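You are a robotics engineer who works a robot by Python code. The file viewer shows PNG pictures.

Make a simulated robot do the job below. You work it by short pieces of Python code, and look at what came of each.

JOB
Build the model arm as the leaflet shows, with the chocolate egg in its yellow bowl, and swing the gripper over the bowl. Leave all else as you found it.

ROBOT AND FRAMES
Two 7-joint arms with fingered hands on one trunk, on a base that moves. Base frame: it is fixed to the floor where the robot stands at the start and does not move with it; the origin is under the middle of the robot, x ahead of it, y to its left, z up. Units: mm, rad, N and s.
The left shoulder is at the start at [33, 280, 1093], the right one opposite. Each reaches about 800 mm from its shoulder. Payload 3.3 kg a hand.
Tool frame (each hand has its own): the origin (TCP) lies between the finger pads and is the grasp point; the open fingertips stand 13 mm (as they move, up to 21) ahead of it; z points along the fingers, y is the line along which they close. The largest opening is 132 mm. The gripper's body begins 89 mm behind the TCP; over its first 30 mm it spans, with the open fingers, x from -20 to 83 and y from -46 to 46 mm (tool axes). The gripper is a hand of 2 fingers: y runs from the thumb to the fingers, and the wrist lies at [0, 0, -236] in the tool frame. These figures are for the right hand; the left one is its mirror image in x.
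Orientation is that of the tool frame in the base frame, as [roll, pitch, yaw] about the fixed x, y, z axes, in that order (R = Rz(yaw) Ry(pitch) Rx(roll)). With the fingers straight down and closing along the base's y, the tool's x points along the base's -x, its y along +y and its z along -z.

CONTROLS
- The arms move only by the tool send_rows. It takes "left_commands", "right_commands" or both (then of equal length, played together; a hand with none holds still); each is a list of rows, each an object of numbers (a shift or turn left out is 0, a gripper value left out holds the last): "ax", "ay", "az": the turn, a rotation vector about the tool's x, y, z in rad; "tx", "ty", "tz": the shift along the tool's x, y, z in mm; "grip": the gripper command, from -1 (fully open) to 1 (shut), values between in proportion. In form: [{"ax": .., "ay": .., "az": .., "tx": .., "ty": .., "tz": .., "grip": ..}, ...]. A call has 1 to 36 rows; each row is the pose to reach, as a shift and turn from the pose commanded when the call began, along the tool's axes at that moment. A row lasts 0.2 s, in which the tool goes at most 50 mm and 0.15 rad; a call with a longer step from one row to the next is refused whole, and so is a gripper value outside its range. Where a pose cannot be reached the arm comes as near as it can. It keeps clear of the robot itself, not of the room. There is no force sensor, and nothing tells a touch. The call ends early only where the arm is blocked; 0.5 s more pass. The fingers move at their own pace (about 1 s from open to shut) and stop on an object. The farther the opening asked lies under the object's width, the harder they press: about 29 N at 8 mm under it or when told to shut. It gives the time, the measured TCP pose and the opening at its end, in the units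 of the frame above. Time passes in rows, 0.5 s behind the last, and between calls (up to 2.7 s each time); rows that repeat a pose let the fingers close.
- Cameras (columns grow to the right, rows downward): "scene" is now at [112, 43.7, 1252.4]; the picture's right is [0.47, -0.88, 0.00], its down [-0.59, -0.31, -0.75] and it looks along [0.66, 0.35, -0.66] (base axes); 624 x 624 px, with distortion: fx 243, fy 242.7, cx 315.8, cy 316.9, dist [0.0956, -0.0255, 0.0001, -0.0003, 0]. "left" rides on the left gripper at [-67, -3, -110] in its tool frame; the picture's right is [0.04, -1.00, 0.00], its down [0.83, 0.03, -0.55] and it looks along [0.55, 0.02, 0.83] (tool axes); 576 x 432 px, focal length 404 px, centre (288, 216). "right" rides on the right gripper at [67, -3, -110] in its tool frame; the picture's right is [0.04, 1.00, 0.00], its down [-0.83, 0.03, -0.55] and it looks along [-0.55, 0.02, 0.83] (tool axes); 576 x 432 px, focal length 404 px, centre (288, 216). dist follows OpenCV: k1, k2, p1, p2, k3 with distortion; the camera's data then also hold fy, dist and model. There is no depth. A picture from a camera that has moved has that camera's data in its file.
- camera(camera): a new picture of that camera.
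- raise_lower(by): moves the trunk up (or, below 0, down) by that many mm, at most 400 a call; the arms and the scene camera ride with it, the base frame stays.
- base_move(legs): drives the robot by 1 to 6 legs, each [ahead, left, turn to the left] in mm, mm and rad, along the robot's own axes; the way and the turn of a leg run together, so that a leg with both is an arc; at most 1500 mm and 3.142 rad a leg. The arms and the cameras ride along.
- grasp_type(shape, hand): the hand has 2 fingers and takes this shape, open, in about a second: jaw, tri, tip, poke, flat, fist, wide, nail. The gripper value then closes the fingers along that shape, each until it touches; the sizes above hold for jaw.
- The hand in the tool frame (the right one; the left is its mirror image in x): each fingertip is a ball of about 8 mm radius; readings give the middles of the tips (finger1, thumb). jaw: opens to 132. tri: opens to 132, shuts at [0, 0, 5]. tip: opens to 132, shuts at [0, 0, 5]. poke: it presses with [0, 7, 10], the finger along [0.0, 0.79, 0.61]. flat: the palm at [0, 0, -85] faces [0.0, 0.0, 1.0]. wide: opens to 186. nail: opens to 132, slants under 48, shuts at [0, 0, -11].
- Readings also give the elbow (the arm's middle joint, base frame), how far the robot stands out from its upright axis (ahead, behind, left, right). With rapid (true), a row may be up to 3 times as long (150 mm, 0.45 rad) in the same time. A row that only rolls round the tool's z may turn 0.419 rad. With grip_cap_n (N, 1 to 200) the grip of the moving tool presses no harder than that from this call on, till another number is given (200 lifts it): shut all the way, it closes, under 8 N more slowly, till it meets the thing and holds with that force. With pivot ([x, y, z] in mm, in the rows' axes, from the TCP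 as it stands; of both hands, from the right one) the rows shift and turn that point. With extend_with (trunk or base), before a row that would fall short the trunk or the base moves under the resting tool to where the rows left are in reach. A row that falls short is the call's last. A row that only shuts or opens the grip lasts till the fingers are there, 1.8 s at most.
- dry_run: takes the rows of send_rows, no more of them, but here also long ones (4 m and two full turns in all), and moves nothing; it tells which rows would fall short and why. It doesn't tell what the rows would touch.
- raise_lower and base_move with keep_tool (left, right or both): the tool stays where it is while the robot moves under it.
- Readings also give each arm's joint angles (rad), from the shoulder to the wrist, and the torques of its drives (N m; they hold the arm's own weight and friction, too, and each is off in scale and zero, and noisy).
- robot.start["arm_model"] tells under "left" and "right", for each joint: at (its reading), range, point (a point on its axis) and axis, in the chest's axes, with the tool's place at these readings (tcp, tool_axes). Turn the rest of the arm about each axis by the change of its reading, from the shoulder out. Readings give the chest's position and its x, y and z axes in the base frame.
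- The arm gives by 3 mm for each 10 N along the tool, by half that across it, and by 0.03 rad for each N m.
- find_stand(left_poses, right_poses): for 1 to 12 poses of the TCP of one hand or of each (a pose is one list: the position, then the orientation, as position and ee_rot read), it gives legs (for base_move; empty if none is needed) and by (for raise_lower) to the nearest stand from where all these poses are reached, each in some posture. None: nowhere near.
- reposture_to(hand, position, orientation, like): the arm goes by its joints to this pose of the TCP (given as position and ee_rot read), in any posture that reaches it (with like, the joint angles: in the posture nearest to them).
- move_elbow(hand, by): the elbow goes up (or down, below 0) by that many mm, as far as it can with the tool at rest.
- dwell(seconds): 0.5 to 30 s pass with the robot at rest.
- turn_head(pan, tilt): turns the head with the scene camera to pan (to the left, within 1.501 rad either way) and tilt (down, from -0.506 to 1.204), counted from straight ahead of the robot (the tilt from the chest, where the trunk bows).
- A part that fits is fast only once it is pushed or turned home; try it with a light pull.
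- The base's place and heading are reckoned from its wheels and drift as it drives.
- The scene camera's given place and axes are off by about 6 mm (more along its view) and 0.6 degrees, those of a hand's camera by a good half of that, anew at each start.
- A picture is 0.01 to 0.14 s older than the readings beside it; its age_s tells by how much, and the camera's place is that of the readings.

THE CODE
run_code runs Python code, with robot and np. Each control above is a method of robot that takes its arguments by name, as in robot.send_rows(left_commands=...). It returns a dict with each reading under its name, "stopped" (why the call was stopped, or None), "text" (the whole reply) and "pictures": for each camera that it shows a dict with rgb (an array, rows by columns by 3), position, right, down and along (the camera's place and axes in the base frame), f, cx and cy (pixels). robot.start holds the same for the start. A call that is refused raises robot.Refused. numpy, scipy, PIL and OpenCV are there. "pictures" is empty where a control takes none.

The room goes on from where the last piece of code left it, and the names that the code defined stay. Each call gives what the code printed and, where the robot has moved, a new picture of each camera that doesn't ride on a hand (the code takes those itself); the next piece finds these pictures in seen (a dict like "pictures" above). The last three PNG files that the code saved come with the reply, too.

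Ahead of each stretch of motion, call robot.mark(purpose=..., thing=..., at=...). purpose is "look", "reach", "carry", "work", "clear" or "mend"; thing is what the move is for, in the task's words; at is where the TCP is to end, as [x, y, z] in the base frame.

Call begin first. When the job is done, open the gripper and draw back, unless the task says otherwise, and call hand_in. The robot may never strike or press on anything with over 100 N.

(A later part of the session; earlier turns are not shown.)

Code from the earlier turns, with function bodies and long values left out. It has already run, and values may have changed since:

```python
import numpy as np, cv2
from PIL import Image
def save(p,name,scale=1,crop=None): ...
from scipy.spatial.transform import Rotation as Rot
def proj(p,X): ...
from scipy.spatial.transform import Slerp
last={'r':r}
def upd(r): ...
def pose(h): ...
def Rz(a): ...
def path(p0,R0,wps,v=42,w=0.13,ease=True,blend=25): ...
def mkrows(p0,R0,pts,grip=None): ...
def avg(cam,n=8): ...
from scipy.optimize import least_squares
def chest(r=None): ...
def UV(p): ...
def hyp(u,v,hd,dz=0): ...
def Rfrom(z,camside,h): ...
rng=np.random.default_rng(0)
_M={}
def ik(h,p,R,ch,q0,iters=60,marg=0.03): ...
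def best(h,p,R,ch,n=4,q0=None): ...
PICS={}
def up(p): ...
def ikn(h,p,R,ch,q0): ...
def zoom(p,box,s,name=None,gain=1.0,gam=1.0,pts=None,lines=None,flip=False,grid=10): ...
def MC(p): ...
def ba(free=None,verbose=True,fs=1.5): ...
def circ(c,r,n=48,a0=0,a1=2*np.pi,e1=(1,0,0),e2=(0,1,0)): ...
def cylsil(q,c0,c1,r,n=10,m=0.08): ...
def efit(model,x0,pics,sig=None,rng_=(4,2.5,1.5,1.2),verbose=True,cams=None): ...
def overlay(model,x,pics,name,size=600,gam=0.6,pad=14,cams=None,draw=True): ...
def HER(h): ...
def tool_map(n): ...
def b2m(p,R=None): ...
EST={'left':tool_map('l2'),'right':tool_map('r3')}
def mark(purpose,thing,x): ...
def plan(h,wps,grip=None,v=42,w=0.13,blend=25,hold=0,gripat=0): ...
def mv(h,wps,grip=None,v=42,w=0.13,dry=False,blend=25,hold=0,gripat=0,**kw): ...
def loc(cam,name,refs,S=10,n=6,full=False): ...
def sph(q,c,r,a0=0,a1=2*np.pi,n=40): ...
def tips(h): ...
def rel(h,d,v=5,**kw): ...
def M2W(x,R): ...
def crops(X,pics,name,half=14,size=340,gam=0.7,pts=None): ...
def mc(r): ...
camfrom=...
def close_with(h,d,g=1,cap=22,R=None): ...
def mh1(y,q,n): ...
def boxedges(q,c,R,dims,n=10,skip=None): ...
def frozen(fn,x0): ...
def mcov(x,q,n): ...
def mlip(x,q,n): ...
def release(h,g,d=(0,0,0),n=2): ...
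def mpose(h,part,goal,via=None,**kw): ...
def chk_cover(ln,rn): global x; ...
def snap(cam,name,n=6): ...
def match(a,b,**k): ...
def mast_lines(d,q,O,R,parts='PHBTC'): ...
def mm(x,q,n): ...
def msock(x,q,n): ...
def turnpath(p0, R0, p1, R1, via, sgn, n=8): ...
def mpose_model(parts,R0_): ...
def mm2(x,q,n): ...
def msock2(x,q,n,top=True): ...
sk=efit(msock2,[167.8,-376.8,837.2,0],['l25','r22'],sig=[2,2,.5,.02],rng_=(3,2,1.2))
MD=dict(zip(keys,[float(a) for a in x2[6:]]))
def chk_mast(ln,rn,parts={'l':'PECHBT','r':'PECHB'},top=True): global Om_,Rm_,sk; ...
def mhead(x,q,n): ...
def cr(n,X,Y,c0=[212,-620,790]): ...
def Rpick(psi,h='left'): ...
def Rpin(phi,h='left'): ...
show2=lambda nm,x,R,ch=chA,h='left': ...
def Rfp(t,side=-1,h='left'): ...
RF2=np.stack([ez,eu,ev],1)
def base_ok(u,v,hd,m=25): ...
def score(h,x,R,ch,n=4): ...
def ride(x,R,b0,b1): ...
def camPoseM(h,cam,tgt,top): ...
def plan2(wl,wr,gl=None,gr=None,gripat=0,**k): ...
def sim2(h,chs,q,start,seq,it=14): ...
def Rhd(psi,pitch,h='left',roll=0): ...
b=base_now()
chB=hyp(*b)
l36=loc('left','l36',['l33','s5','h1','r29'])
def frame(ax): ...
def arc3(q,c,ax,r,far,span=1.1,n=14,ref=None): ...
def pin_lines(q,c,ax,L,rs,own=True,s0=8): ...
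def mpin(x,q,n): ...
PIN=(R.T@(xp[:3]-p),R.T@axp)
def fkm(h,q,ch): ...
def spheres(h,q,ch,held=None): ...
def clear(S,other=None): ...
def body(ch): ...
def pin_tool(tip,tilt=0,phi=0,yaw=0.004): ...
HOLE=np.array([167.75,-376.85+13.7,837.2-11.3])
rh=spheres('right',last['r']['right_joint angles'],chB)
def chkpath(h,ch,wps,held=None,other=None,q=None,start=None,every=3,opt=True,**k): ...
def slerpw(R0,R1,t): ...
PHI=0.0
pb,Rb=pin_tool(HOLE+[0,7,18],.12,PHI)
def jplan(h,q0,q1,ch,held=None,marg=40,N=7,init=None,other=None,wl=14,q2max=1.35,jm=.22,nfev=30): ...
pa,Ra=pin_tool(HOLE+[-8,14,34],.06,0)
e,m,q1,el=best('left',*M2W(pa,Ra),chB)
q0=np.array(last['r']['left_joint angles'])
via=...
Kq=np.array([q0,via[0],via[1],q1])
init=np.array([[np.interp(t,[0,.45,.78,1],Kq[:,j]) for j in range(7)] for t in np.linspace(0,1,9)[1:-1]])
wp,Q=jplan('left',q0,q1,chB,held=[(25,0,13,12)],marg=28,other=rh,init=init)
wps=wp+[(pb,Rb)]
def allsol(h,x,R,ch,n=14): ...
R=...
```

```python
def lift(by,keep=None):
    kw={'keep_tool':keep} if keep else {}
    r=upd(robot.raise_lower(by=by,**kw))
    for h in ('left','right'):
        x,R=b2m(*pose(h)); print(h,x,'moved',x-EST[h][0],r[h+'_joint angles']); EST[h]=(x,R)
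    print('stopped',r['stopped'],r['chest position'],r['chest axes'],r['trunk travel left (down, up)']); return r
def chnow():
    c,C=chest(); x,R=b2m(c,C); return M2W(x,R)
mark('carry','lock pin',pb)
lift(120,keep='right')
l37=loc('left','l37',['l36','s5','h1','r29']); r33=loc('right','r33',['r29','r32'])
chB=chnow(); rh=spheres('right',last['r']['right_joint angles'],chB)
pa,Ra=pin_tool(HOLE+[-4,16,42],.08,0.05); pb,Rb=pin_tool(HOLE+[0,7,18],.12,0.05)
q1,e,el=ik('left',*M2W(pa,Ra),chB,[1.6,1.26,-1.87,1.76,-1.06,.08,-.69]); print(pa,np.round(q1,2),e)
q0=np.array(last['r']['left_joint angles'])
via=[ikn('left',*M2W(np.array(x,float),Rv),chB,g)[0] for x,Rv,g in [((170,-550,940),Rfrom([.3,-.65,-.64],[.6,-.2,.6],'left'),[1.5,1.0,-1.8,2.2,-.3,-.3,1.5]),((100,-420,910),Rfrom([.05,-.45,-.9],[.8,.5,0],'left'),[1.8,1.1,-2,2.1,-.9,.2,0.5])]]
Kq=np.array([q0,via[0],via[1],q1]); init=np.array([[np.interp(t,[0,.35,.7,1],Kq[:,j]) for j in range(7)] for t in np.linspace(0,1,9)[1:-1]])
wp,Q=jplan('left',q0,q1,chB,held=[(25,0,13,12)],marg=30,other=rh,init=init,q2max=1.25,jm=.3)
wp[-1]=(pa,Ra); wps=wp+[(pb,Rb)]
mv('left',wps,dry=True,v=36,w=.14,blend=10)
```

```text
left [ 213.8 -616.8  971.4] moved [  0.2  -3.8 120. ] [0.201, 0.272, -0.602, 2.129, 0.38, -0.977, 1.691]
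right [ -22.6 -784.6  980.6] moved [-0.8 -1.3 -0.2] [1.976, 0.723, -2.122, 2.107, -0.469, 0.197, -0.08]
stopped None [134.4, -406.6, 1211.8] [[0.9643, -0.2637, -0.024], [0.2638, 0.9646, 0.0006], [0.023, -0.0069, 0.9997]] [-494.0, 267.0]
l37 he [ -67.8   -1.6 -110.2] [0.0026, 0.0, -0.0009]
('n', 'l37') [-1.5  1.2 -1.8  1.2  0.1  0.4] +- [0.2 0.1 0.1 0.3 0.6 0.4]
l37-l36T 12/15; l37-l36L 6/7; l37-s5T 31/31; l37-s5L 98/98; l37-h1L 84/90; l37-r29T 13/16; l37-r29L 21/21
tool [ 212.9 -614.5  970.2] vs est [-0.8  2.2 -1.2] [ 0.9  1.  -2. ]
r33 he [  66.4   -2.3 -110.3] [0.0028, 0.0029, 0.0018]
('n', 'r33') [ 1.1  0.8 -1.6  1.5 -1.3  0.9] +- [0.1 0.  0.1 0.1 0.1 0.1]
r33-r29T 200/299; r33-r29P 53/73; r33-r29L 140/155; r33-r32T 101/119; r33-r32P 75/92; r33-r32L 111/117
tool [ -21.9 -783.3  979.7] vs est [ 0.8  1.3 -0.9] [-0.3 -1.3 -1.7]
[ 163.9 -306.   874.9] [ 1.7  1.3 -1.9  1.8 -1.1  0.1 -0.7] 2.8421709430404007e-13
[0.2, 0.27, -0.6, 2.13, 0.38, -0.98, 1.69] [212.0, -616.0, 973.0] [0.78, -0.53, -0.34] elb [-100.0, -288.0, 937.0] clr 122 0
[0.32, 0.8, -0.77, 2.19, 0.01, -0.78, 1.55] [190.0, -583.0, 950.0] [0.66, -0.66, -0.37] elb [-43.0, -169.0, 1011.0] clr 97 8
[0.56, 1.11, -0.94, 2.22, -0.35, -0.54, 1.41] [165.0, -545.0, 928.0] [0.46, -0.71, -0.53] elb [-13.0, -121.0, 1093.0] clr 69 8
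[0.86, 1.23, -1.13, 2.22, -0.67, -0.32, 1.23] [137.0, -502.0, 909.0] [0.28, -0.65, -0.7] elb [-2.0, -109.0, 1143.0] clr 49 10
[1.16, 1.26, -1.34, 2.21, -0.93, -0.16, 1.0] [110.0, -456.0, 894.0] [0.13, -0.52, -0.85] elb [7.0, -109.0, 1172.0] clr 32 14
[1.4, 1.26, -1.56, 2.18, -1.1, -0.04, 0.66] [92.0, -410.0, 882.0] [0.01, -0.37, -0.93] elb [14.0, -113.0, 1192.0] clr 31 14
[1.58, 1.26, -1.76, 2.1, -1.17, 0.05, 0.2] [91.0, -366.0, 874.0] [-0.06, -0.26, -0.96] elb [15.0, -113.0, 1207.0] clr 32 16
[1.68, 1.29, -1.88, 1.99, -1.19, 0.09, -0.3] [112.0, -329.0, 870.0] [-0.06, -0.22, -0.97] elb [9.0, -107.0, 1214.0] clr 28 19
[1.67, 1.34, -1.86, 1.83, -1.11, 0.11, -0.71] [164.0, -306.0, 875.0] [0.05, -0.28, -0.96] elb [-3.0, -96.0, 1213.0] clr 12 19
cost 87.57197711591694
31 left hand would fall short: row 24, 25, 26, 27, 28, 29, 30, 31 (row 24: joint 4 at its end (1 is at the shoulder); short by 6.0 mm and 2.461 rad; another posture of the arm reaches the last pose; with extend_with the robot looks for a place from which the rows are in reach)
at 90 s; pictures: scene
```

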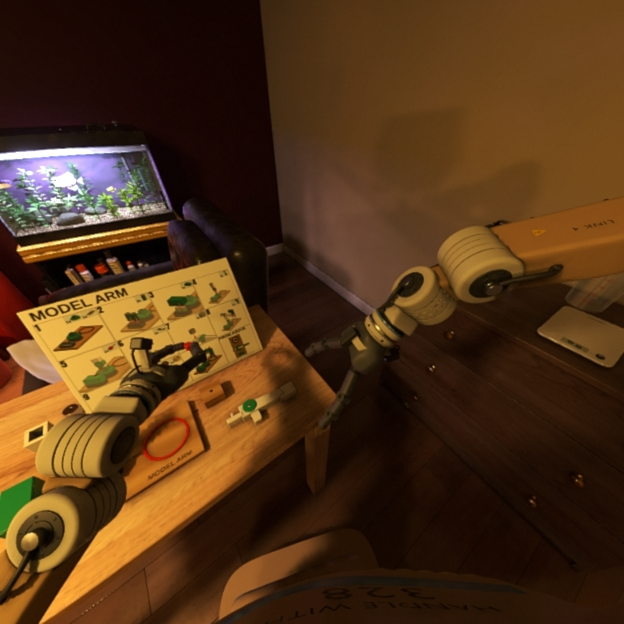

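```python
rows=plan('left',wps,v=36,w=.14,blend=10)
print([round(float(np.linalg.norm([r_['ax'],r_['ay'],r_['az']])),2) for r_ in rows])
print(np.round([[r_['ax'],r_['ay'],r_['az']] for r_ in rows[20:27]],2).tolist())
_mk0=mkrows
def mkrows(p0,R0,pts,grip=None):
    rows=_mk0(p0,R0,pts,grip); prev=np.zeros(3)
    for r_ in rows:
        a=np.array([r_['ax'],r_['ay'],r_['az']]); n=np.linalg.norm(a)
        if n>1e-6:
            b_=a*(1-2*np.pi/n)
            if np.linalg.norm(b_-prev)<np.linalg.norm(a-prev): a=b_
        r_['ax'],r_['ay'],r_['az']=[float(t) for t in a]; prev=a
    return rows
mv('left',wps,dry=True,v=36,w=.14,blend=10)
```

```text
[0.07, 0.21, 0.35, 0.48, 0.62, 0.76, 0.9, 1.04, 1.18, 1.31, 1.45, 1.59, 1.72, 1.86, 1.99, 2.13, 2.26, 2.39, 2.53, 2.66, 2.79, 2.92, 3.04, 3.11, 2.99, 2.87, 2.74, 2.62, 2.5, 2.4, 2.39]
[[1.25, -0.29, 2.47], [1.36, -0.35, 2.56], [1.45, -0.43, 2.64], [-1.51, 0.53, -2.67], [-1.48, 0.59, -2.53], [-1.41, 0.65, -2.41], [-1.34, 0.71, -2.29]]
31 every row is in reach
at 90 s; pictures: scene
```

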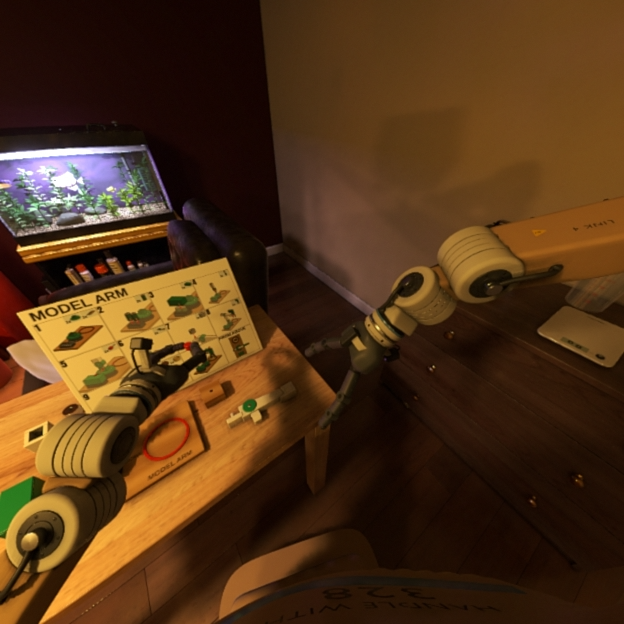

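```python
mark('carry','lock pin',pb); mv('left',wps,v=36,w=.14,blend=10)
l38=loc('left','l38',['l25','l31','s5','s3','r28'],S=14); r34=loc('right','r34',['r33','r29'])
save(up(l38),'a.png',2); zoom(r34,(220,110,360,290),6,'b.png',gam=.6,flip=True)
```

```text
left t 96.5 stop None at [ 170.8 -313.8  857.3] err [2.8 1.6 4.8] [-3.0, -6.0, 2.0] open 13.1 tips [[-0.5, 13.8, 4.2], [-0.3, -12.0, 4.8]] 
   q [1.206, 1.286, -1.337, 1.796, -1.237, -0.019, -0.728] tq [8.61, 2.64, 5.78, 0.51, 0.28, 0.14, -0.01] elb [   4.1 -108.1 1181.3]
l38 he [ -68.5   -1.2 -109.4] [0.0012, -0.001, -0.0023]
('n', 'l38') [-0.9 -3.7 -1.  -1.1  0.9 -0.1] +- [0.1 0.1 0.1 0.1 0.2 0.1]
l38-l25L 22/22; l38-l31T 78/82; l38-l31P 12/12; l38-l31L 6/6; l38-s5T 49/49; l38-s5L 32/32; l38-s3T 77/77; l38-s3L 31/31; l38-r28T 12/12; l38-r28L 5/5
tool [ 168.3 -316.2  855.3] vs est [ 0.3 -0.9  2.8] [-4.3 -5.4  3.3]
r34 he [  67.2   -3.3 -110.6] [0.0019, 0.0015, -0.0006]
('n', 'r34') [ 0.1  0.4 -1.   0.7  1.1 -0.2] +- [0.  0.  0.  0.1 0.1 0.1]
r34-r33T 206/332; r34-r33P 43/56; r34-r33L 143/153; r34-r29T 287/340; r34-r29P 61/68; r34-r29L 163/173
tool [ -20.9 -782.7  980.6] vs est [0.9 0.6 0.9] [-0.7 -0.4 -0.1]
at 96 s; pictures: scene, a.png, b.png
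```

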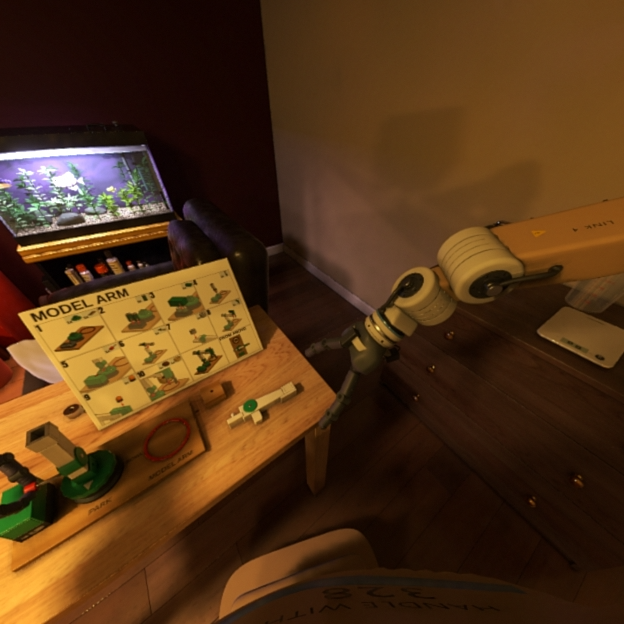

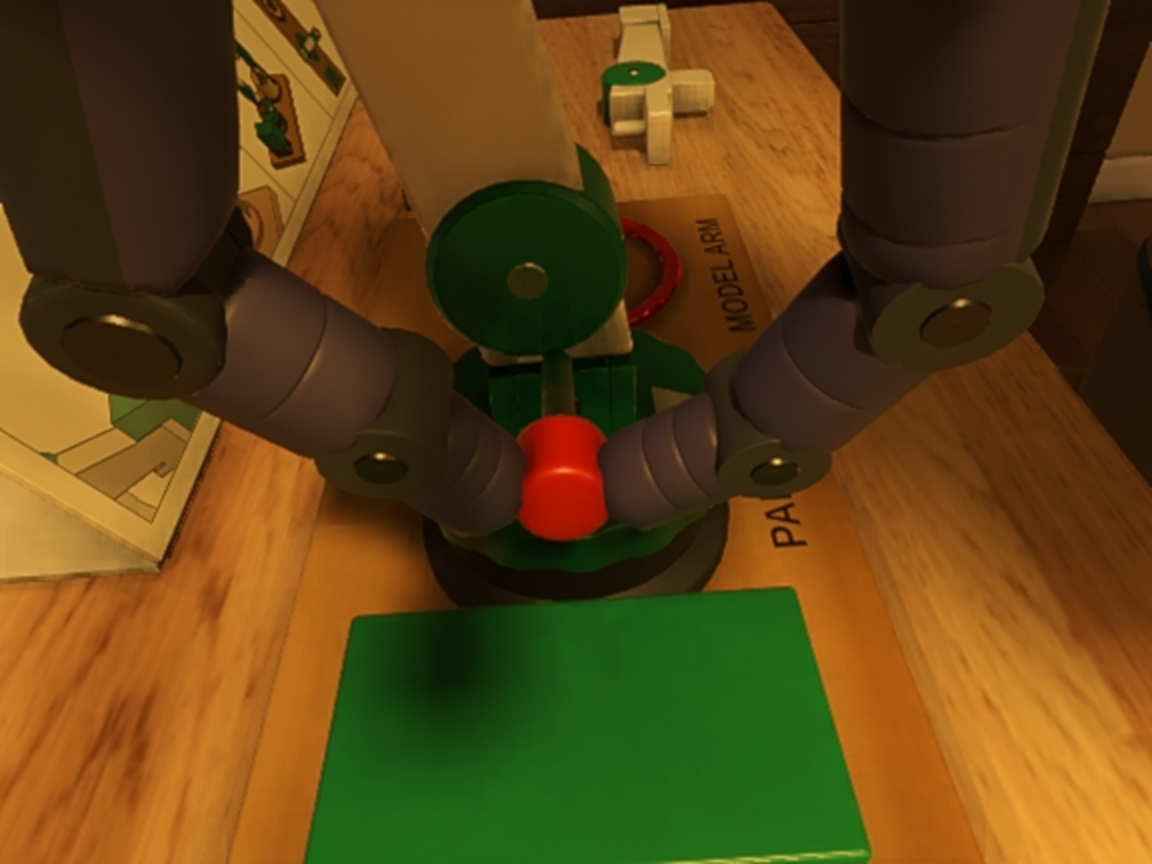

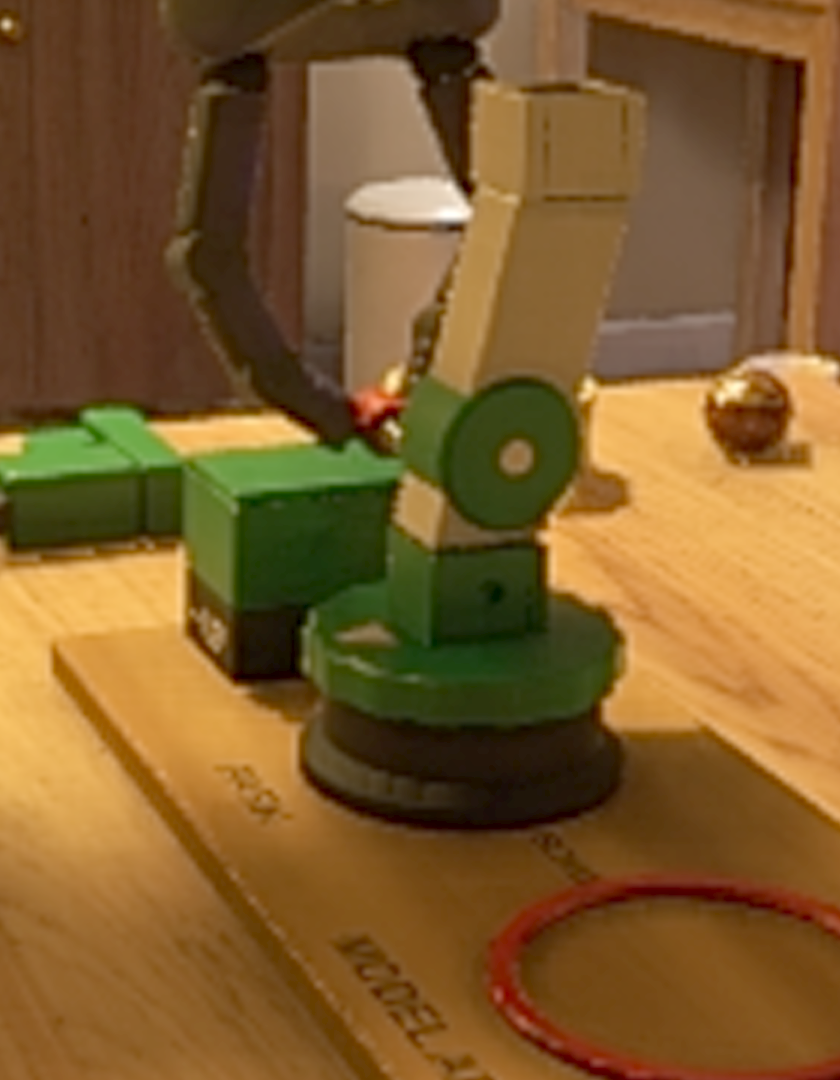

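```python
ba(verbose=1)
EST['left']=tool_map('l38'); p,R=EST['left']
sk=efit(lambda y,q,n:msock2(y,q,n,False),sk+[0,0,-.3,0],['l29','l30','r26','r27','r28'],sig=[1,1,.5,.006],rng_=(2,1.2))
f=mpose_model({'l38':'H','l31':'HB','r28':'HBT','r34':'HB'},Rz(0.004))
xm2=efit(f,np.r_[sk[:3],0,0,0],['l38','l31','r28','r34'],sig=[2,2,2,.01,.01,.01],rng_=(3,2,1.2))
xh=efit(mpose_model('H',Rz(.004)),np.r_[sk[:3],0,0,0],['l38'],sig=[2,.3,2,.001,.001,.001],rng_=(4,2,1.2)); print('hub in l38 vs socket',xh[:3]-sk[:3])
# pin in tool frame
cams={'l38':camfrom('left',np.zeros(3),np.eye(3),l38['rgb']),'l36':camfrom('left',np.zeros(3),np.eye(3),l36['rgb'])}
def mpt(x,q,n): return pin_lines(q,np.array(x[:3]),np.array([np.sin(x[3]),x[4],np.cos(x[3])]),31.2,2.85)
x0=np.r_[PIN[0],np.arctan2(PIN[1][0],PIN[1][2]),PIN[1][1]]
for n in cams: xx=efit(mpt,x0,[n],sig=[.3,1,.3,.03,.03],cams=cams,rng_=(3,2,1.2))
c=p+R@PIN[0]; a=R@PIN[1]; HOLE=sk[:3]+Rz(sk[3])@[0,13.7,-11.3]; print('tip - hole',c+a*31.2-HOLE,np.round(a,3).tolist())
overlay(lambda _,q,n:pin_lines(q,c,a,31.2,2.85)+msock2(sk,q,n,False)+mast_lines(MD,q,sk[:3],Rz(.004),'H'),None,['l38'],'a.png',size=1000,gam=.4,pad=4)
```

```text
('dc', 'left') [-3.1  0.6  4.7 -0.2 -1.1 -4.5] +- [0.3 0.2 0.4 0.3 0.3 0.4]
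('dc', 'right') [ 2.1 -0.4  1.5 -1.1 -2.7 -2.2] +- [0.4 0.4 0.5 0.2 0.4 0.3]
('dc', 'scene') [ -0.6  -1.    1.6 -11.   -1.9  -9.6] +- [0.7 0.6 0.8 0.6 0.7 0.7]
('g', 0) [761.2 775.4 284.6   2.4 523.5] +- [0.4 0.4 0.5 0.5 0.2]
('so', 0) [ 2.4 -3.3  0.4] +- [0.8 0.9 1. ]
('so', 2) [-0.2  2.1  4.1] +- [0.3 0.3 0.4]
('so', 3) [1.7 7.5 8.3] +- [0.4 0.5 0.5]
fit [168.293, -377.13, 836.828, 0.007] sd [0.03, 0.04, 0.04, 0.0] rms 0.79
fit [168.128, -377.122, 837.236, -0.002, 0.005, 0.022] sd [0.04, 0.08, 0.03, 0.0, 0.0, 0.0] rms 0.67
fit [168.046, -377.643, 836.781, -0.0, -0.0, 0.0] sd [0.05, 0.17, 0.11, 0.0, 0.0, 0.0] rms 0.71
hub in l38 vs socket [-0.2 -0.5 -0. ]
fit [7.441, 0.882, 6.643, 1.201, -0.005] sd [0.13, 0.05, 0.2, 0.0, 0.0] rms 0.92
fit [8.624, 0.788, 6.957, 1.21, -0.004] sd [0.13, 0.04, 0.2, 0.0, 0.0] rms 0.62
tip - hole [ 0.8  6.6 21.3] [0.008, -0.993, -0.115]
at 96 s; pictures: a.png
```

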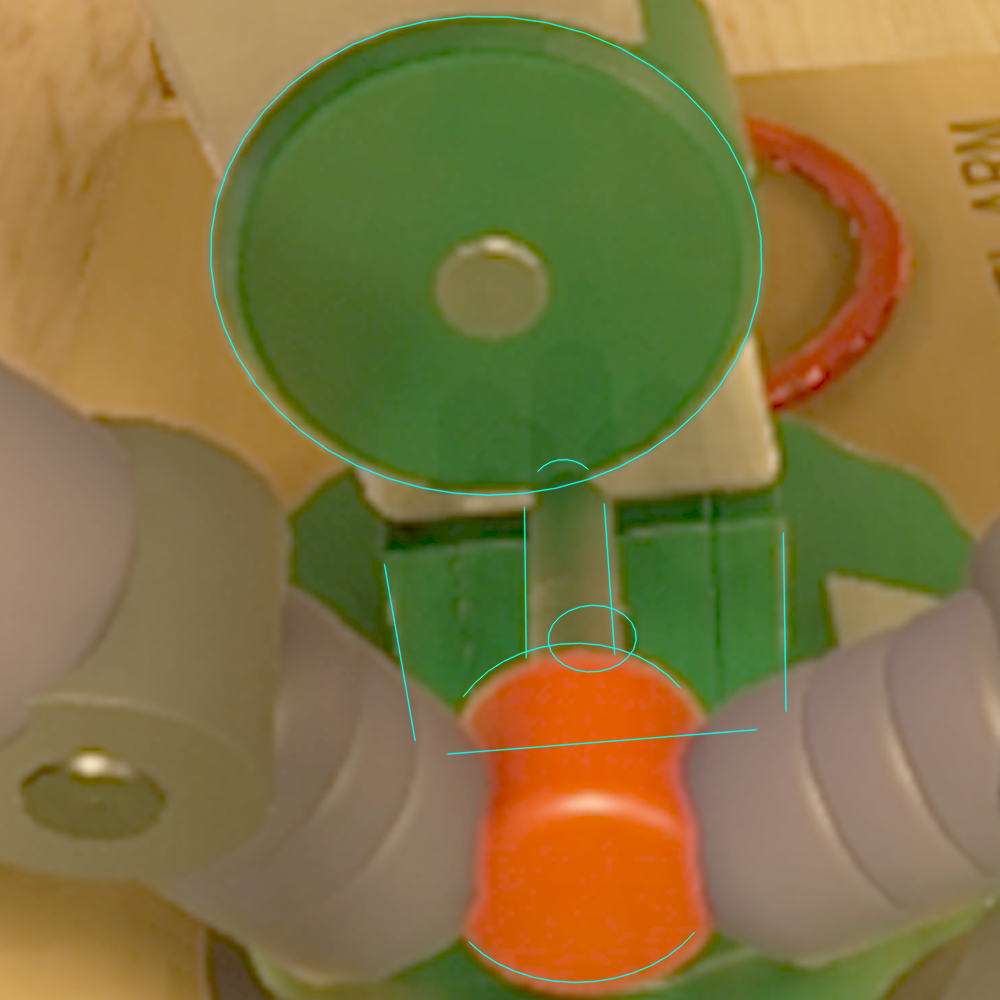

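```python
ims=[zoom(PICS[n],(245,150,345,265),7,gam=.5,flip=True) for n in ('l36','l38')]
for im in ims:
    for y in range(0,im.shape[0],70): cv2.line(im,(0,y),(im.shape[1],y),(0,255,255),1)
Image.fromarray(np.hstack(ims)).save('a.png')
```

```text
at 96 s; pictures: a.png
```

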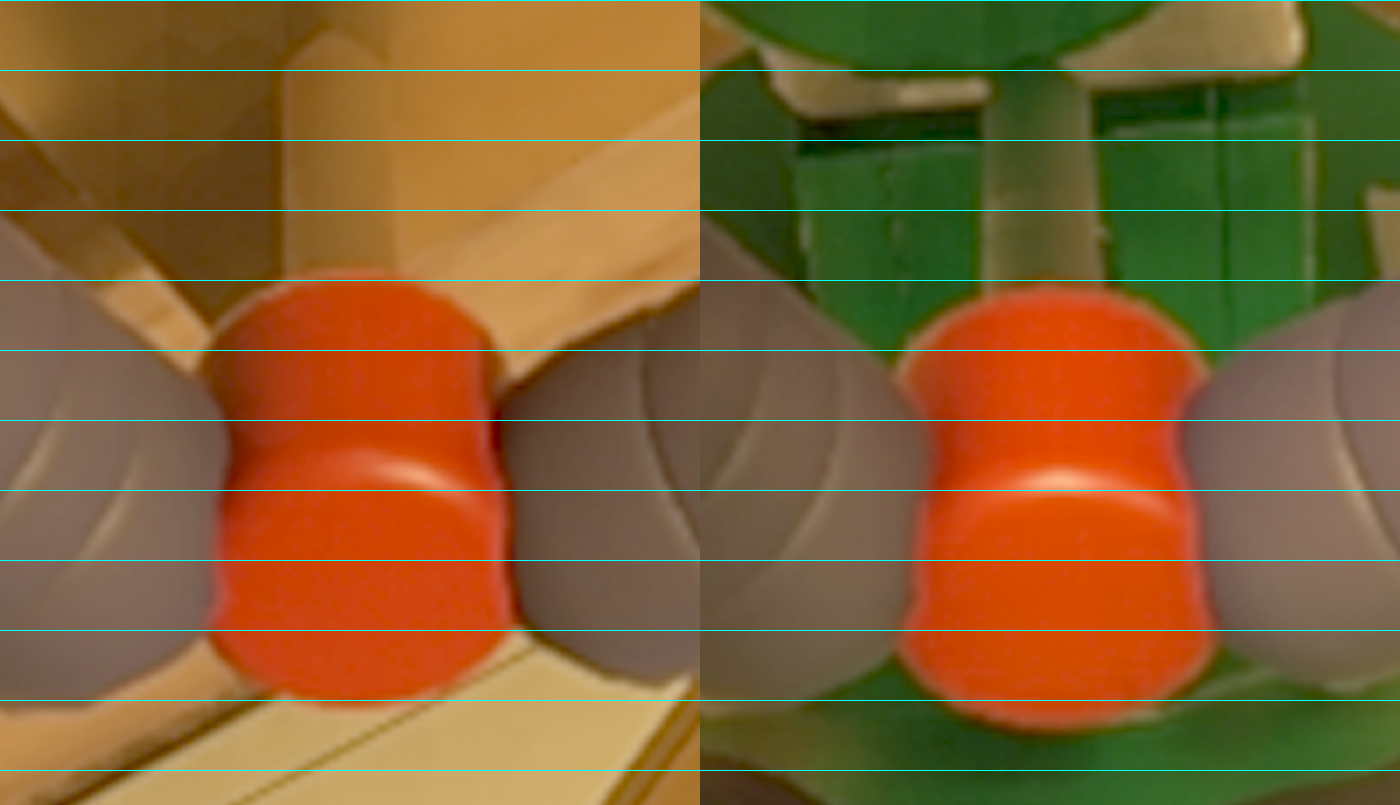

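```python
r34b=avg('right',24); PICS['r34']['rgb']=r34b['rgb']
l38b=avg('left',16); PICS['l38']['rgb']=l38b['rgb']
ims=[]
for d in ([-1.26,0,0],[0,0,1.9]):
    c=p+R@(np.array([8.62,.85,6.96])+d); a=R@PIN[1]; q=MC('r34'); e1,e2,_=frame(a)
    Ls=[circ(c-a*s,rr,40,e1=e1,e2=e2) for s,rr in ((1.5,7.7),(13.5,7.7))]+cylsil(q,c,c+a*28,2.85)+[sph(q,t,8) for t in tips('left')]
    cc=proj(q,c).round(); ims.append(zoom(q,(cc[0]-18,cc[1]-14,cc[0]+18,cc[1]+14),20,gam=.6,flip=True,lines=[proj(q,L) for L in Ls]))
ims.append(zoom(q,(cc[0]-18,cc[1]-14,cc[0]+18,cc[1]+14),20,gam=.6,flip=True)); 
q=MC('l38'); cc=proj(q,c).round(); ims.append(cv2.resize(zoom(q,(cc[0]-54,cc[1]-52,cc[0]+54,cc[1]+32),7,gam=.5,flip=True),(720,560)))
Image.fromarray(np.vstack([np.hstack(ims[:2]),np.hstack(ims[2:])])).save('a.png')
```

```text
at 96 s; pictures: a.png
```

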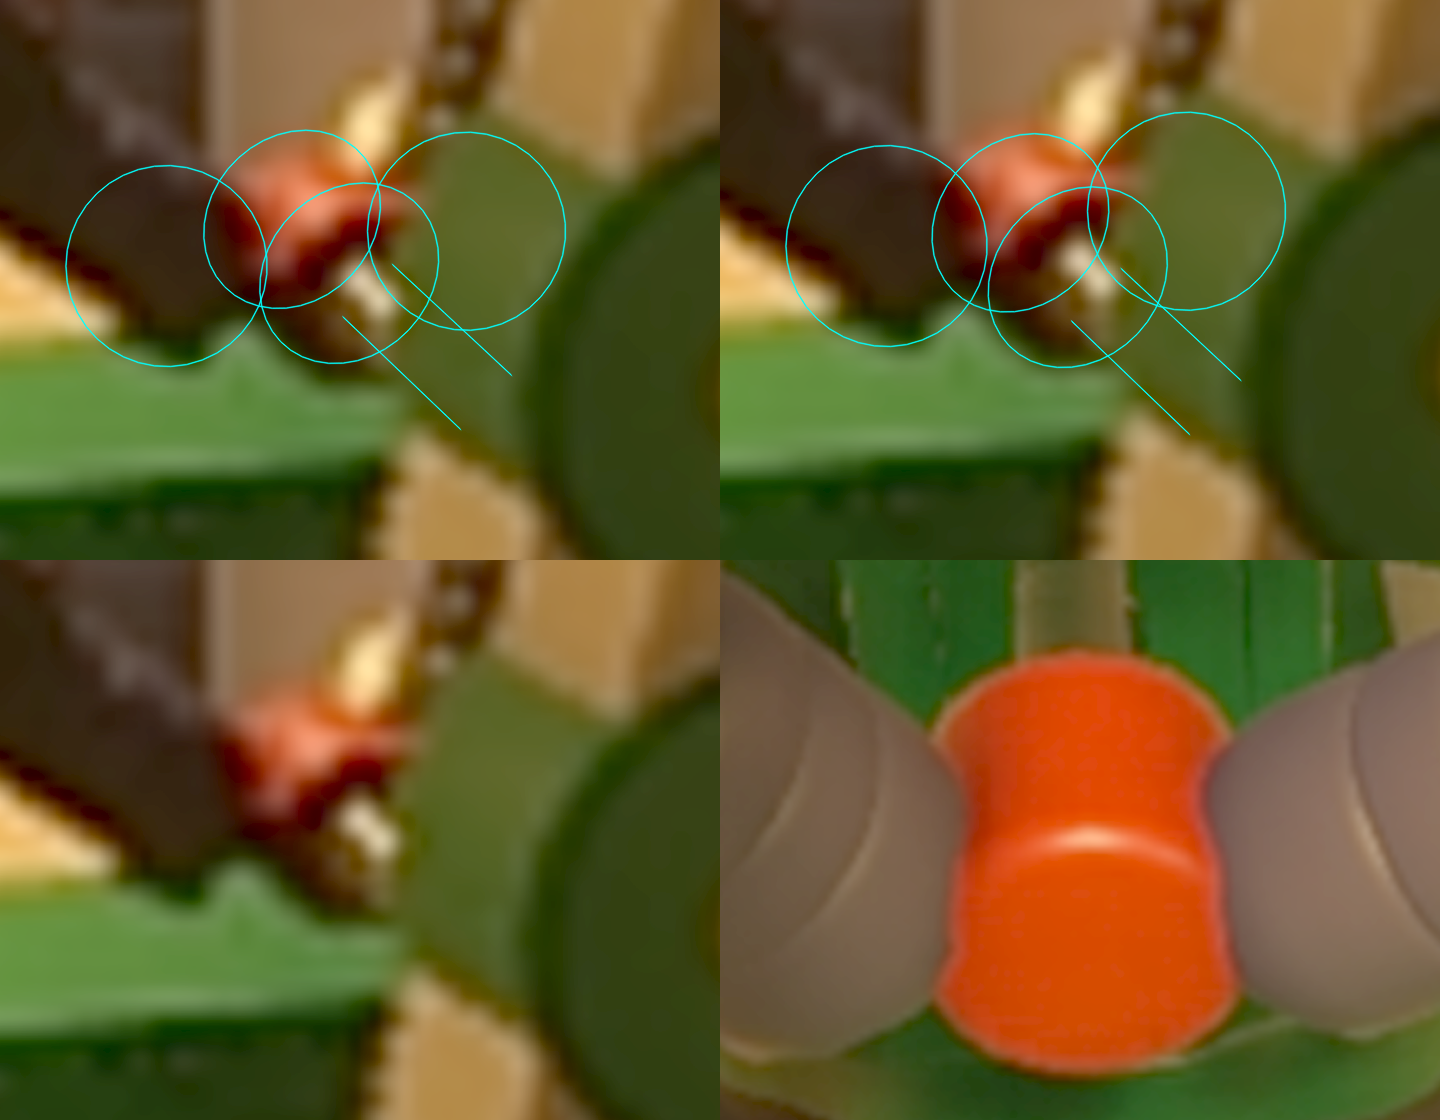

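```python
PIN=(np.array([8.62,.85,6.96+1.9]),np.array([np.sin(1.205),-.005,np.cos(1.205)]))
HOLE=np.array([168.1,-377.2+13.7,836.9-11.3])
pb,Rb=pin_tool(HOLE+[0,2.5,0.6],.115,0.05)
p,R=EST['left']; print(pb-p,np.round(Rot.from_matrix(Rb@R.T).as_rotvec(),3).tolist())
mark('work','lock pin',pb+[0,-33,-4])
mv('left',[(pb,Rb)],v=7,grip_cap_n=16)
def chk_pin(ln,show=True):
    global PIN
    loc('left',ln,['l38','l31','s3']); p,R=EST['left']
    cams={ln:camfrom('left',np.zeros(3),np.eye(3),PICS[ln]['rgb'])}
    xx=efit(mpt,np.r_[PIN[0],np.arctan2(PIN[1][0],PIN[1][2]),PIN[1][1]],[ln],sig=[.05,1,2,.004,.03],cams=cams,rng_=(3,2,1.2))
    PIN=(xx[:3],np.array([np.sin(xx[3]),xx[4],np.cos(xx[3])]))
    xh=efit(mpose_model('H',Rz(.004)),np.r_[sk[:3],0,0,0],[ln],sig=[2,2,.1,.001,.001,.001],rng_=(4,2,1.2),verbose=False); print('hub vs socket',xh[:3]-sk[:3])
    c=p+R@PIN[0]; a=R@PIN[1]; print('tip - hole',c+a*31.2-HOLE,np.round(a,3).tolist())
    overlay(lambda _,q,n:pin_lines(q,c,a,31.2,2.85)+msock2(sk,q,n,False),None,[ln],'a.png',size=800,gam=.4,pad=14)
    overlay(lambda _,q,n:pin_lines(q,c,a,31.2,2.85)+msock2(sk,q,n,False),None,[ln],'b.png',size=800,gam=.4,pad=14,draw=False)
chk_pin('l39')
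```

```text
[ -0.4  -3.4 -19. ] [-0.007, 0.005, -0.003]
left t 98.4 stop None at [ 169.1 -320.1  834.9] err [ 0.5 -0.6 -1.4] [6.0, -2.0, 3.0] open 12.5 tips [[-0.5, 13.8, 4.2], [-0.3, -12.0, 4.8]] 
   q [1.159, 1.258, -1.353, 1.766, -1.183, -0.042, -0.745] tq [9.58, 3.54, 5.92, 0.29, 0.27, 0.14, -0.04] elb [   8.4 -111.7 1173.7]
l39 he [ -68.3   -3.3 -110.1] [-0.0019, -0.0002, 0.0025]
('n', 'l39') [-1.5 -2.4  0.7 -0.5  0.7  2.7] +- [0.1 0.1 0.1 0.1 0.2 0.1]
l39-l38T 78/86; l39-l38P 10/22; l39-l38L 17/18; l39-l31T 51/55; l39-l31P 10/10; l39-s3T 54/54; l39-s3L 18/18; l39-l31L 3/3
tool [ 167.6 -321.2  835.4] vs est [-1.  -1.8 -0.8] [5.3 0.1 1.4]
fit [8.563, 0.762, 8.557, 1.207, -0.002] sd [0.05, 0.06, 0.1, 0.0, 0.0] rms 0.97
hub vs socket [-0.2 -0.5  0.1]
tip - hole [-1.   0.9 -0.1] [0.002, -0.993, -0.118]
at 98 s; pictures: scene, a.png, b.png
```

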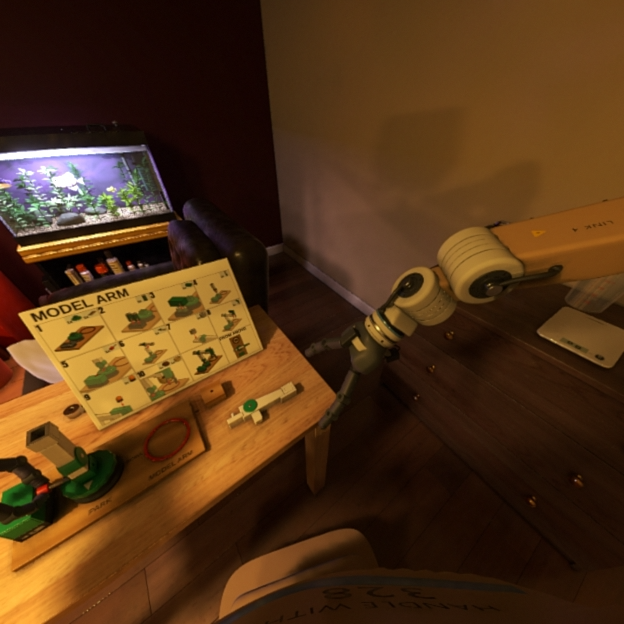

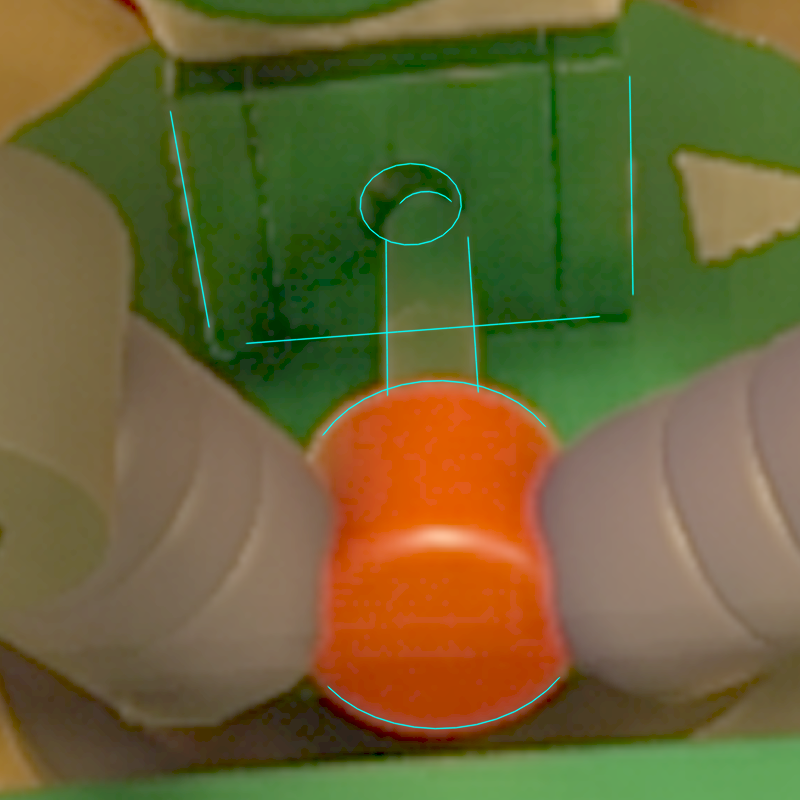

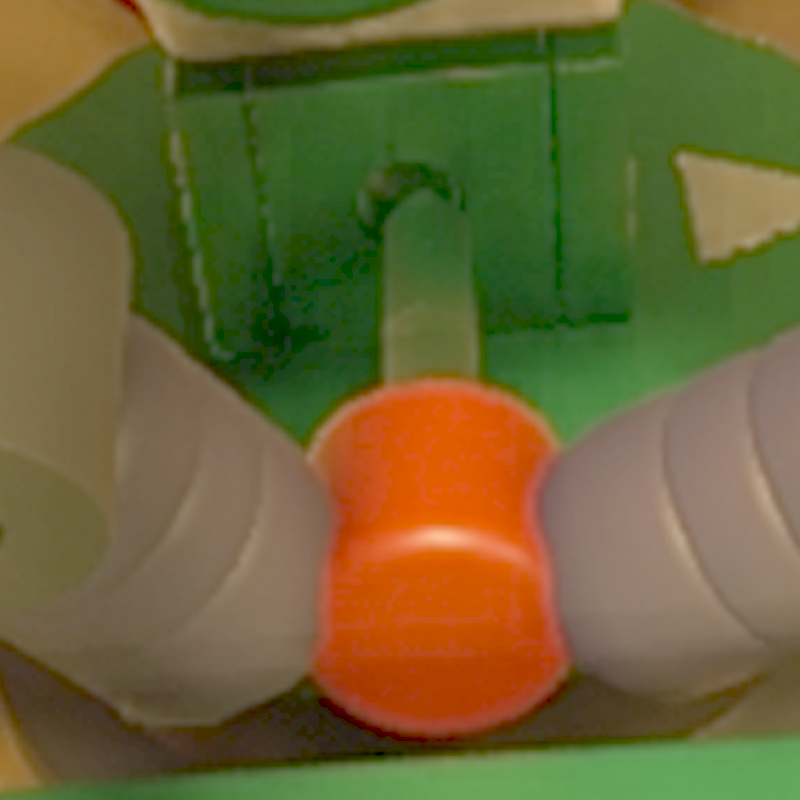

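```python
H0=HOLE+[0.05,0,0]
wps=[pin_tool(H0+[0,0.3,0.1],.11,.05),pin_tool(H0+[0,-2.5,-0.1],.07,.05),pin_tool(H0+[0,-6,0],.025,.05),pin_tool(H0+[0,-12,0],0.0,.05)]
mv('left',wps,v=3,w=.035,blend=0)
chk_pin('l40')
```

```text
left t 100.1 stop None at [ 170.8 -331.1  829.3] err [ 2.3  2.2 -1.3] [-7.0, -3.0, -4.0] open 12.5 tips [[-0.5, 13.8, 4.2], [-0.3, -12.0, 4.8]] 
   q [1.087, 1.295, -1.346, 1.738, -1.035, 0.052, -0.812] tq [8.46, 4.93, 6.18, 0.97, 0.51, 0.25, -0.06] elb [   0.6  -97.9 1170.4]
l40 he [ -65.9   -1.8 -111.2] [0.0007, -0.0031, -0.0009]
('n', 'l40') [-1.3 -1.8 -0.9  0.3  0.9  0.8] +- [0.1 0.1 0.  0.1 0.1 0.1]
l40-l38T 68/75; l40-l38P 9/14; l40-l38L 25/25; l40-l31T 58/60; l40-l31P 8/8; l40-l31L 3/3; l40-s3T 60/60; l40-s3L 41/41
tool [ 168.4 -333.2  829.6] vs est [-0.2  0.  -1. ] [-4.4 -2.7 -3.2]
fit [8.513, 0.65, 8.219, 1.21, -0.002] sd [0.05, 0.05, 0.11, 0.0, 0.0] rms 0.8
hub vs socket [-0.2 -0.3  0.2]
tip - hole [ -0.1 -11.8  -0.4] [0.0, -1.0, 0.007]
at 100 s; pictures: scene, a.png, b.png
```

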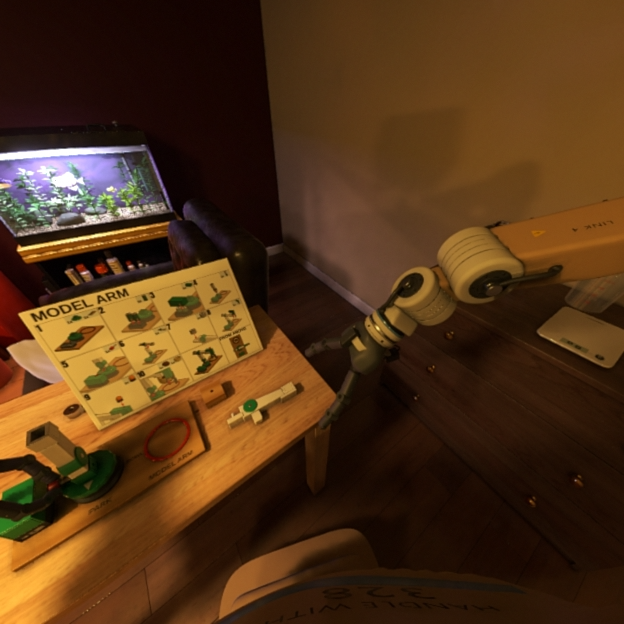

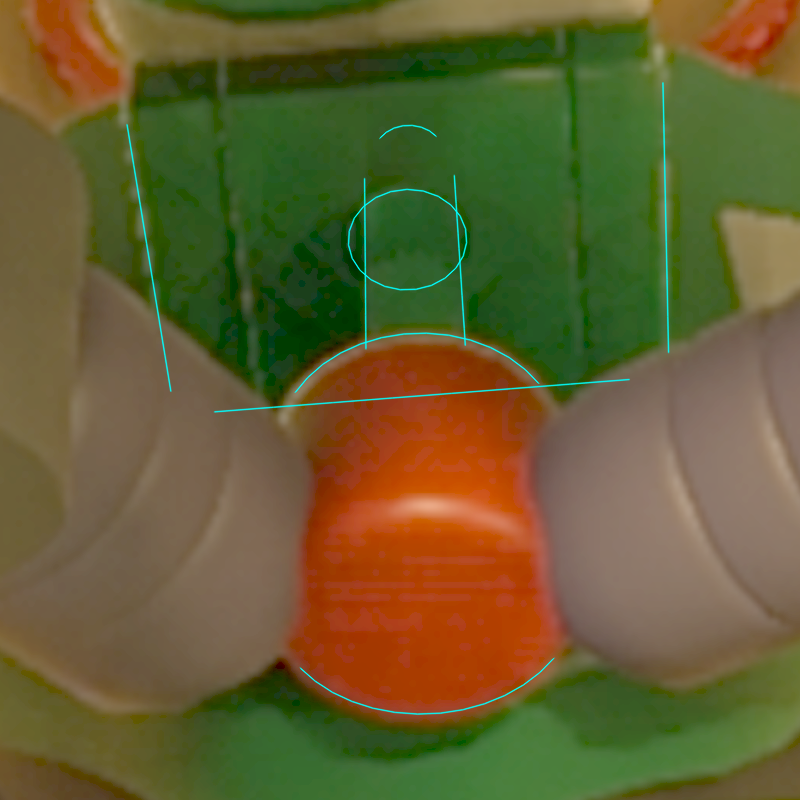

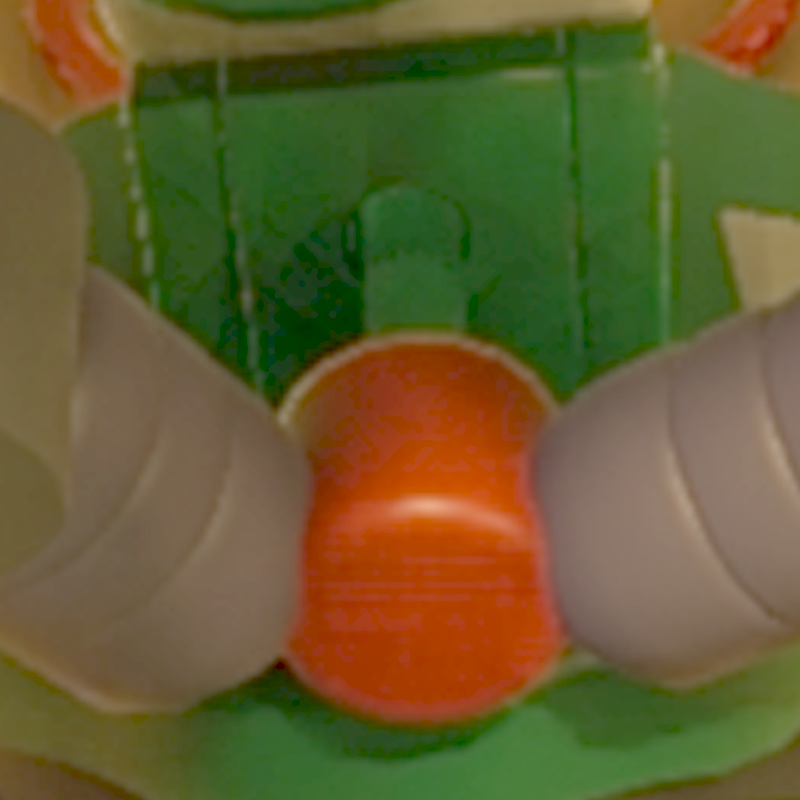

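```python
rel('left',[0.1,-20.8,0.3],v=4.5)
def chk_pin2(ln,rn):
    loc('left',ln,['l38','l31','s3']); loc('right',rn,['r34','r29']); p,R=EST['left']
    cams={ln:camfrom('left',np.zeros(3),np.eye(3),PICS[ln]['rgb'])}
    def mph(x,q,n): return pin_lines(q,np.array(x[:3]),PIN[1],31.2,2.85)[-2:]
    xx=efit(mph,PIN[0],[ln],sig=[2,1,.1],cams=cams,rng_=(4,2,1.2))
    xh=efit(mpose_model('H',Rz(.004)),np.r_[sk[:3],0,0,0],[ln,rn],sig=[2,2,.5,.001,.001,.001],rng_=(4,2,1.2),verbose=False); print('hub vs socket',xh[:3]-sk[:3])
    print('head underside - face',p+R@xx-HOLE-(xh[:3]-sk[:3]))
    q=MC(ln); cc=proj(q,HOLE).round(); a=zoom(q,(cc[0]-70,cc[1]-70,cc[0]+70,cc[1]+70),5,gam=.45,flip=True)
    q=MC(rn); cc=proj(q,HOLE+[0,-14,0]).round(); b_=zoom(q,(cc[0]-35,cc[1]-35,cc[0]+35,cc[1]+35),10,gam=.5,flip=True)
    Image.fromarray(np.hstack([a,b_])).save('a.png')
chk_pin2('l41','r35')
```

```text
left t 101.7 stop None at [ 171.5 -351.5  830.8] err [3.  2.5 0.9] [4.0, 1.0, 3.0] open 12.5 tips [[-0.5, 13.8, 4.2], [-0.3, -12.0, 4.8]] 
   q [1.18, 1.253, -1.433, 1.766, -1.033, 0.028, -0.737] tq [9.95, 0.99, 6.95, 1.37, 1.49, 0.83, -0.02] elb [  11.5 -111.9 1170.7]
l41 he [ -68.2   -1.2 -111.3] [-0.0003, -0.0008, -0.0013]
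('n', 'l41') [-0.9 -3.  -0.5 -0.7 -0.2 -0.5] +- [0.1 0.1 0.1 0.1 0.2 0.1]
l41-l38T 60/66; l41-l38P 8/12; l41-l38L 22/25; l41-l31T 54/57; l41-l31P 10/10; l41-s3T 54/54; l41-s3L 30/30
tool [ 168.6 -352.9  831. ] vs est [0.2 1.1 1.1] [3.8 0.8 2.3]
r35 he [  67.6   -1.9 -111. ] [-0.0018, -0.0001, -0.0032]
('n', 'r35') [ 1.2  0.4 -1.   0.7 -0.  -0.4] +- [0. 0. 0. 0. 0. 0.]
r35-r34T 314/354; r35-r34P 66/71; r35-r34L 155/174; r35-r29T 300/340; r35-r29P 43/55; r35-r29L 159/173
tool [ -21.7 -782.6  981.4] vs est [-0.8  0.1  0.8] [-1.1 -0.2 -0.1]
fit [7.689, 0.774, 8.13] sd [0.06, 0.06, 0.1] rms 0.75
hub vs socket [-0.1 -0.2  0.3]
head underside - face [0.1 0.7 0.2]
at 102 s; pictures: scene, a.png
```

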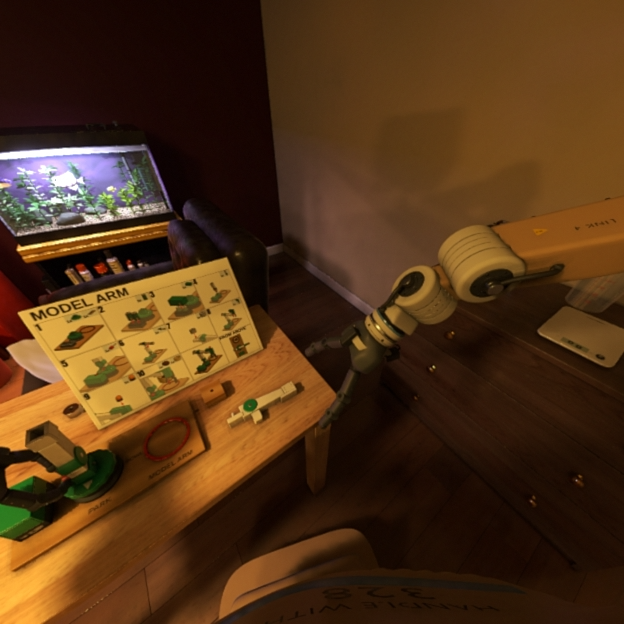

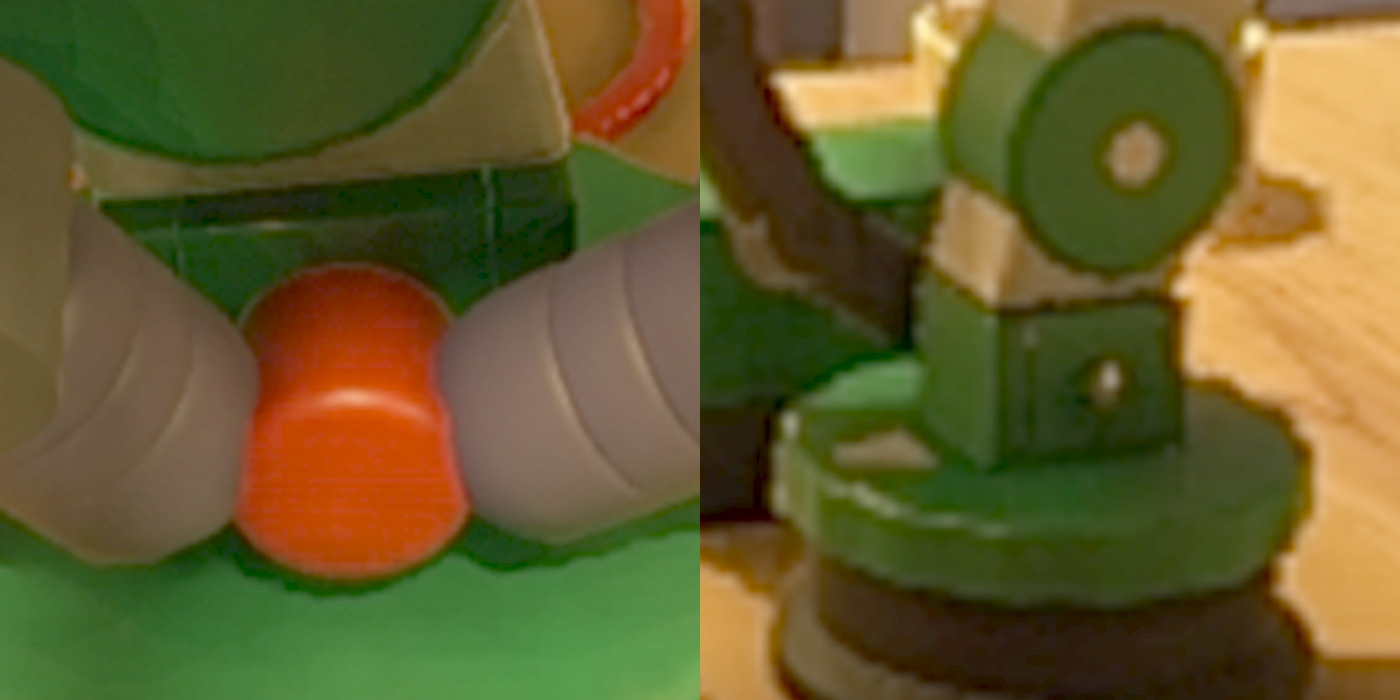

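```python
rel('left',[0,-2.2,0],v=2)
chk_pin2('l42','r36')
```

```text
left t 102.4 stop None at [ 171.5 -351.7  830.4] err [ 2.8  3.5 -0.6] [3.0, -0.0, 3.0] open 12.5 tips [[-0.5, 13.8, 4.2], [-0.3, -12.0, 4.8]] 
   q [1.18, 1.251, -1.433, 1.766, -1.035, 0.024, -0.735] tq [8.93, 0.63, 6.81, 2.47, 1.71, 1.22, -0.01] elb [   7.1 -108.6 1168.4]
l42 he [ -68.2   -1.3 -111.3] [-0.001, -0.0006, 0.0006]
('n', 'l42') [-0.8 -3.1 -0.4  0.1  0.4 -0.2] +- [0.1 0.1 0.1 0.1 0.2 0.1]
l42-l38T 59/70; l42-l38P 8/12; l42-l38L 20/22; l42-l31T 55/58; l42-l31P 11/11; l42-s3T 53/53; l42-s3L 31/31
tool [ 168.7 -353.2  830.6] vs est [ 0.   1.9 -0.4] [2.6 0.6 1.3]
r36 he [  67.6   -1.7 -111. ] [-0.0016, -0.0003, -0.0029]
('n', 'r36') [ 1.2  0.3 -1.   0.6 -0.  -0.4] +- [0. 0. 0. 0. 0. 0.]
r36-r34T 316/358; r36-r34P 77/81; r36-r34L 155/176; r36-r29T 315/347; r36-r29P 50/59; r36-r29L 161/173
tool [ -21.7 -782.9  981.4] vs est [-0.  -0.3 -0. ] [ 0.2 -0.  -0.5]
fit [7.692, 0.802, 8.127] sd [0.07, 0.06, 0.1] rms 0.83
hub vs socket [-0.1 -0.3  0.3]
head underside - face [ 0.1  0.5 -0.1]
at 102 s; pictures: scene, a.png
```

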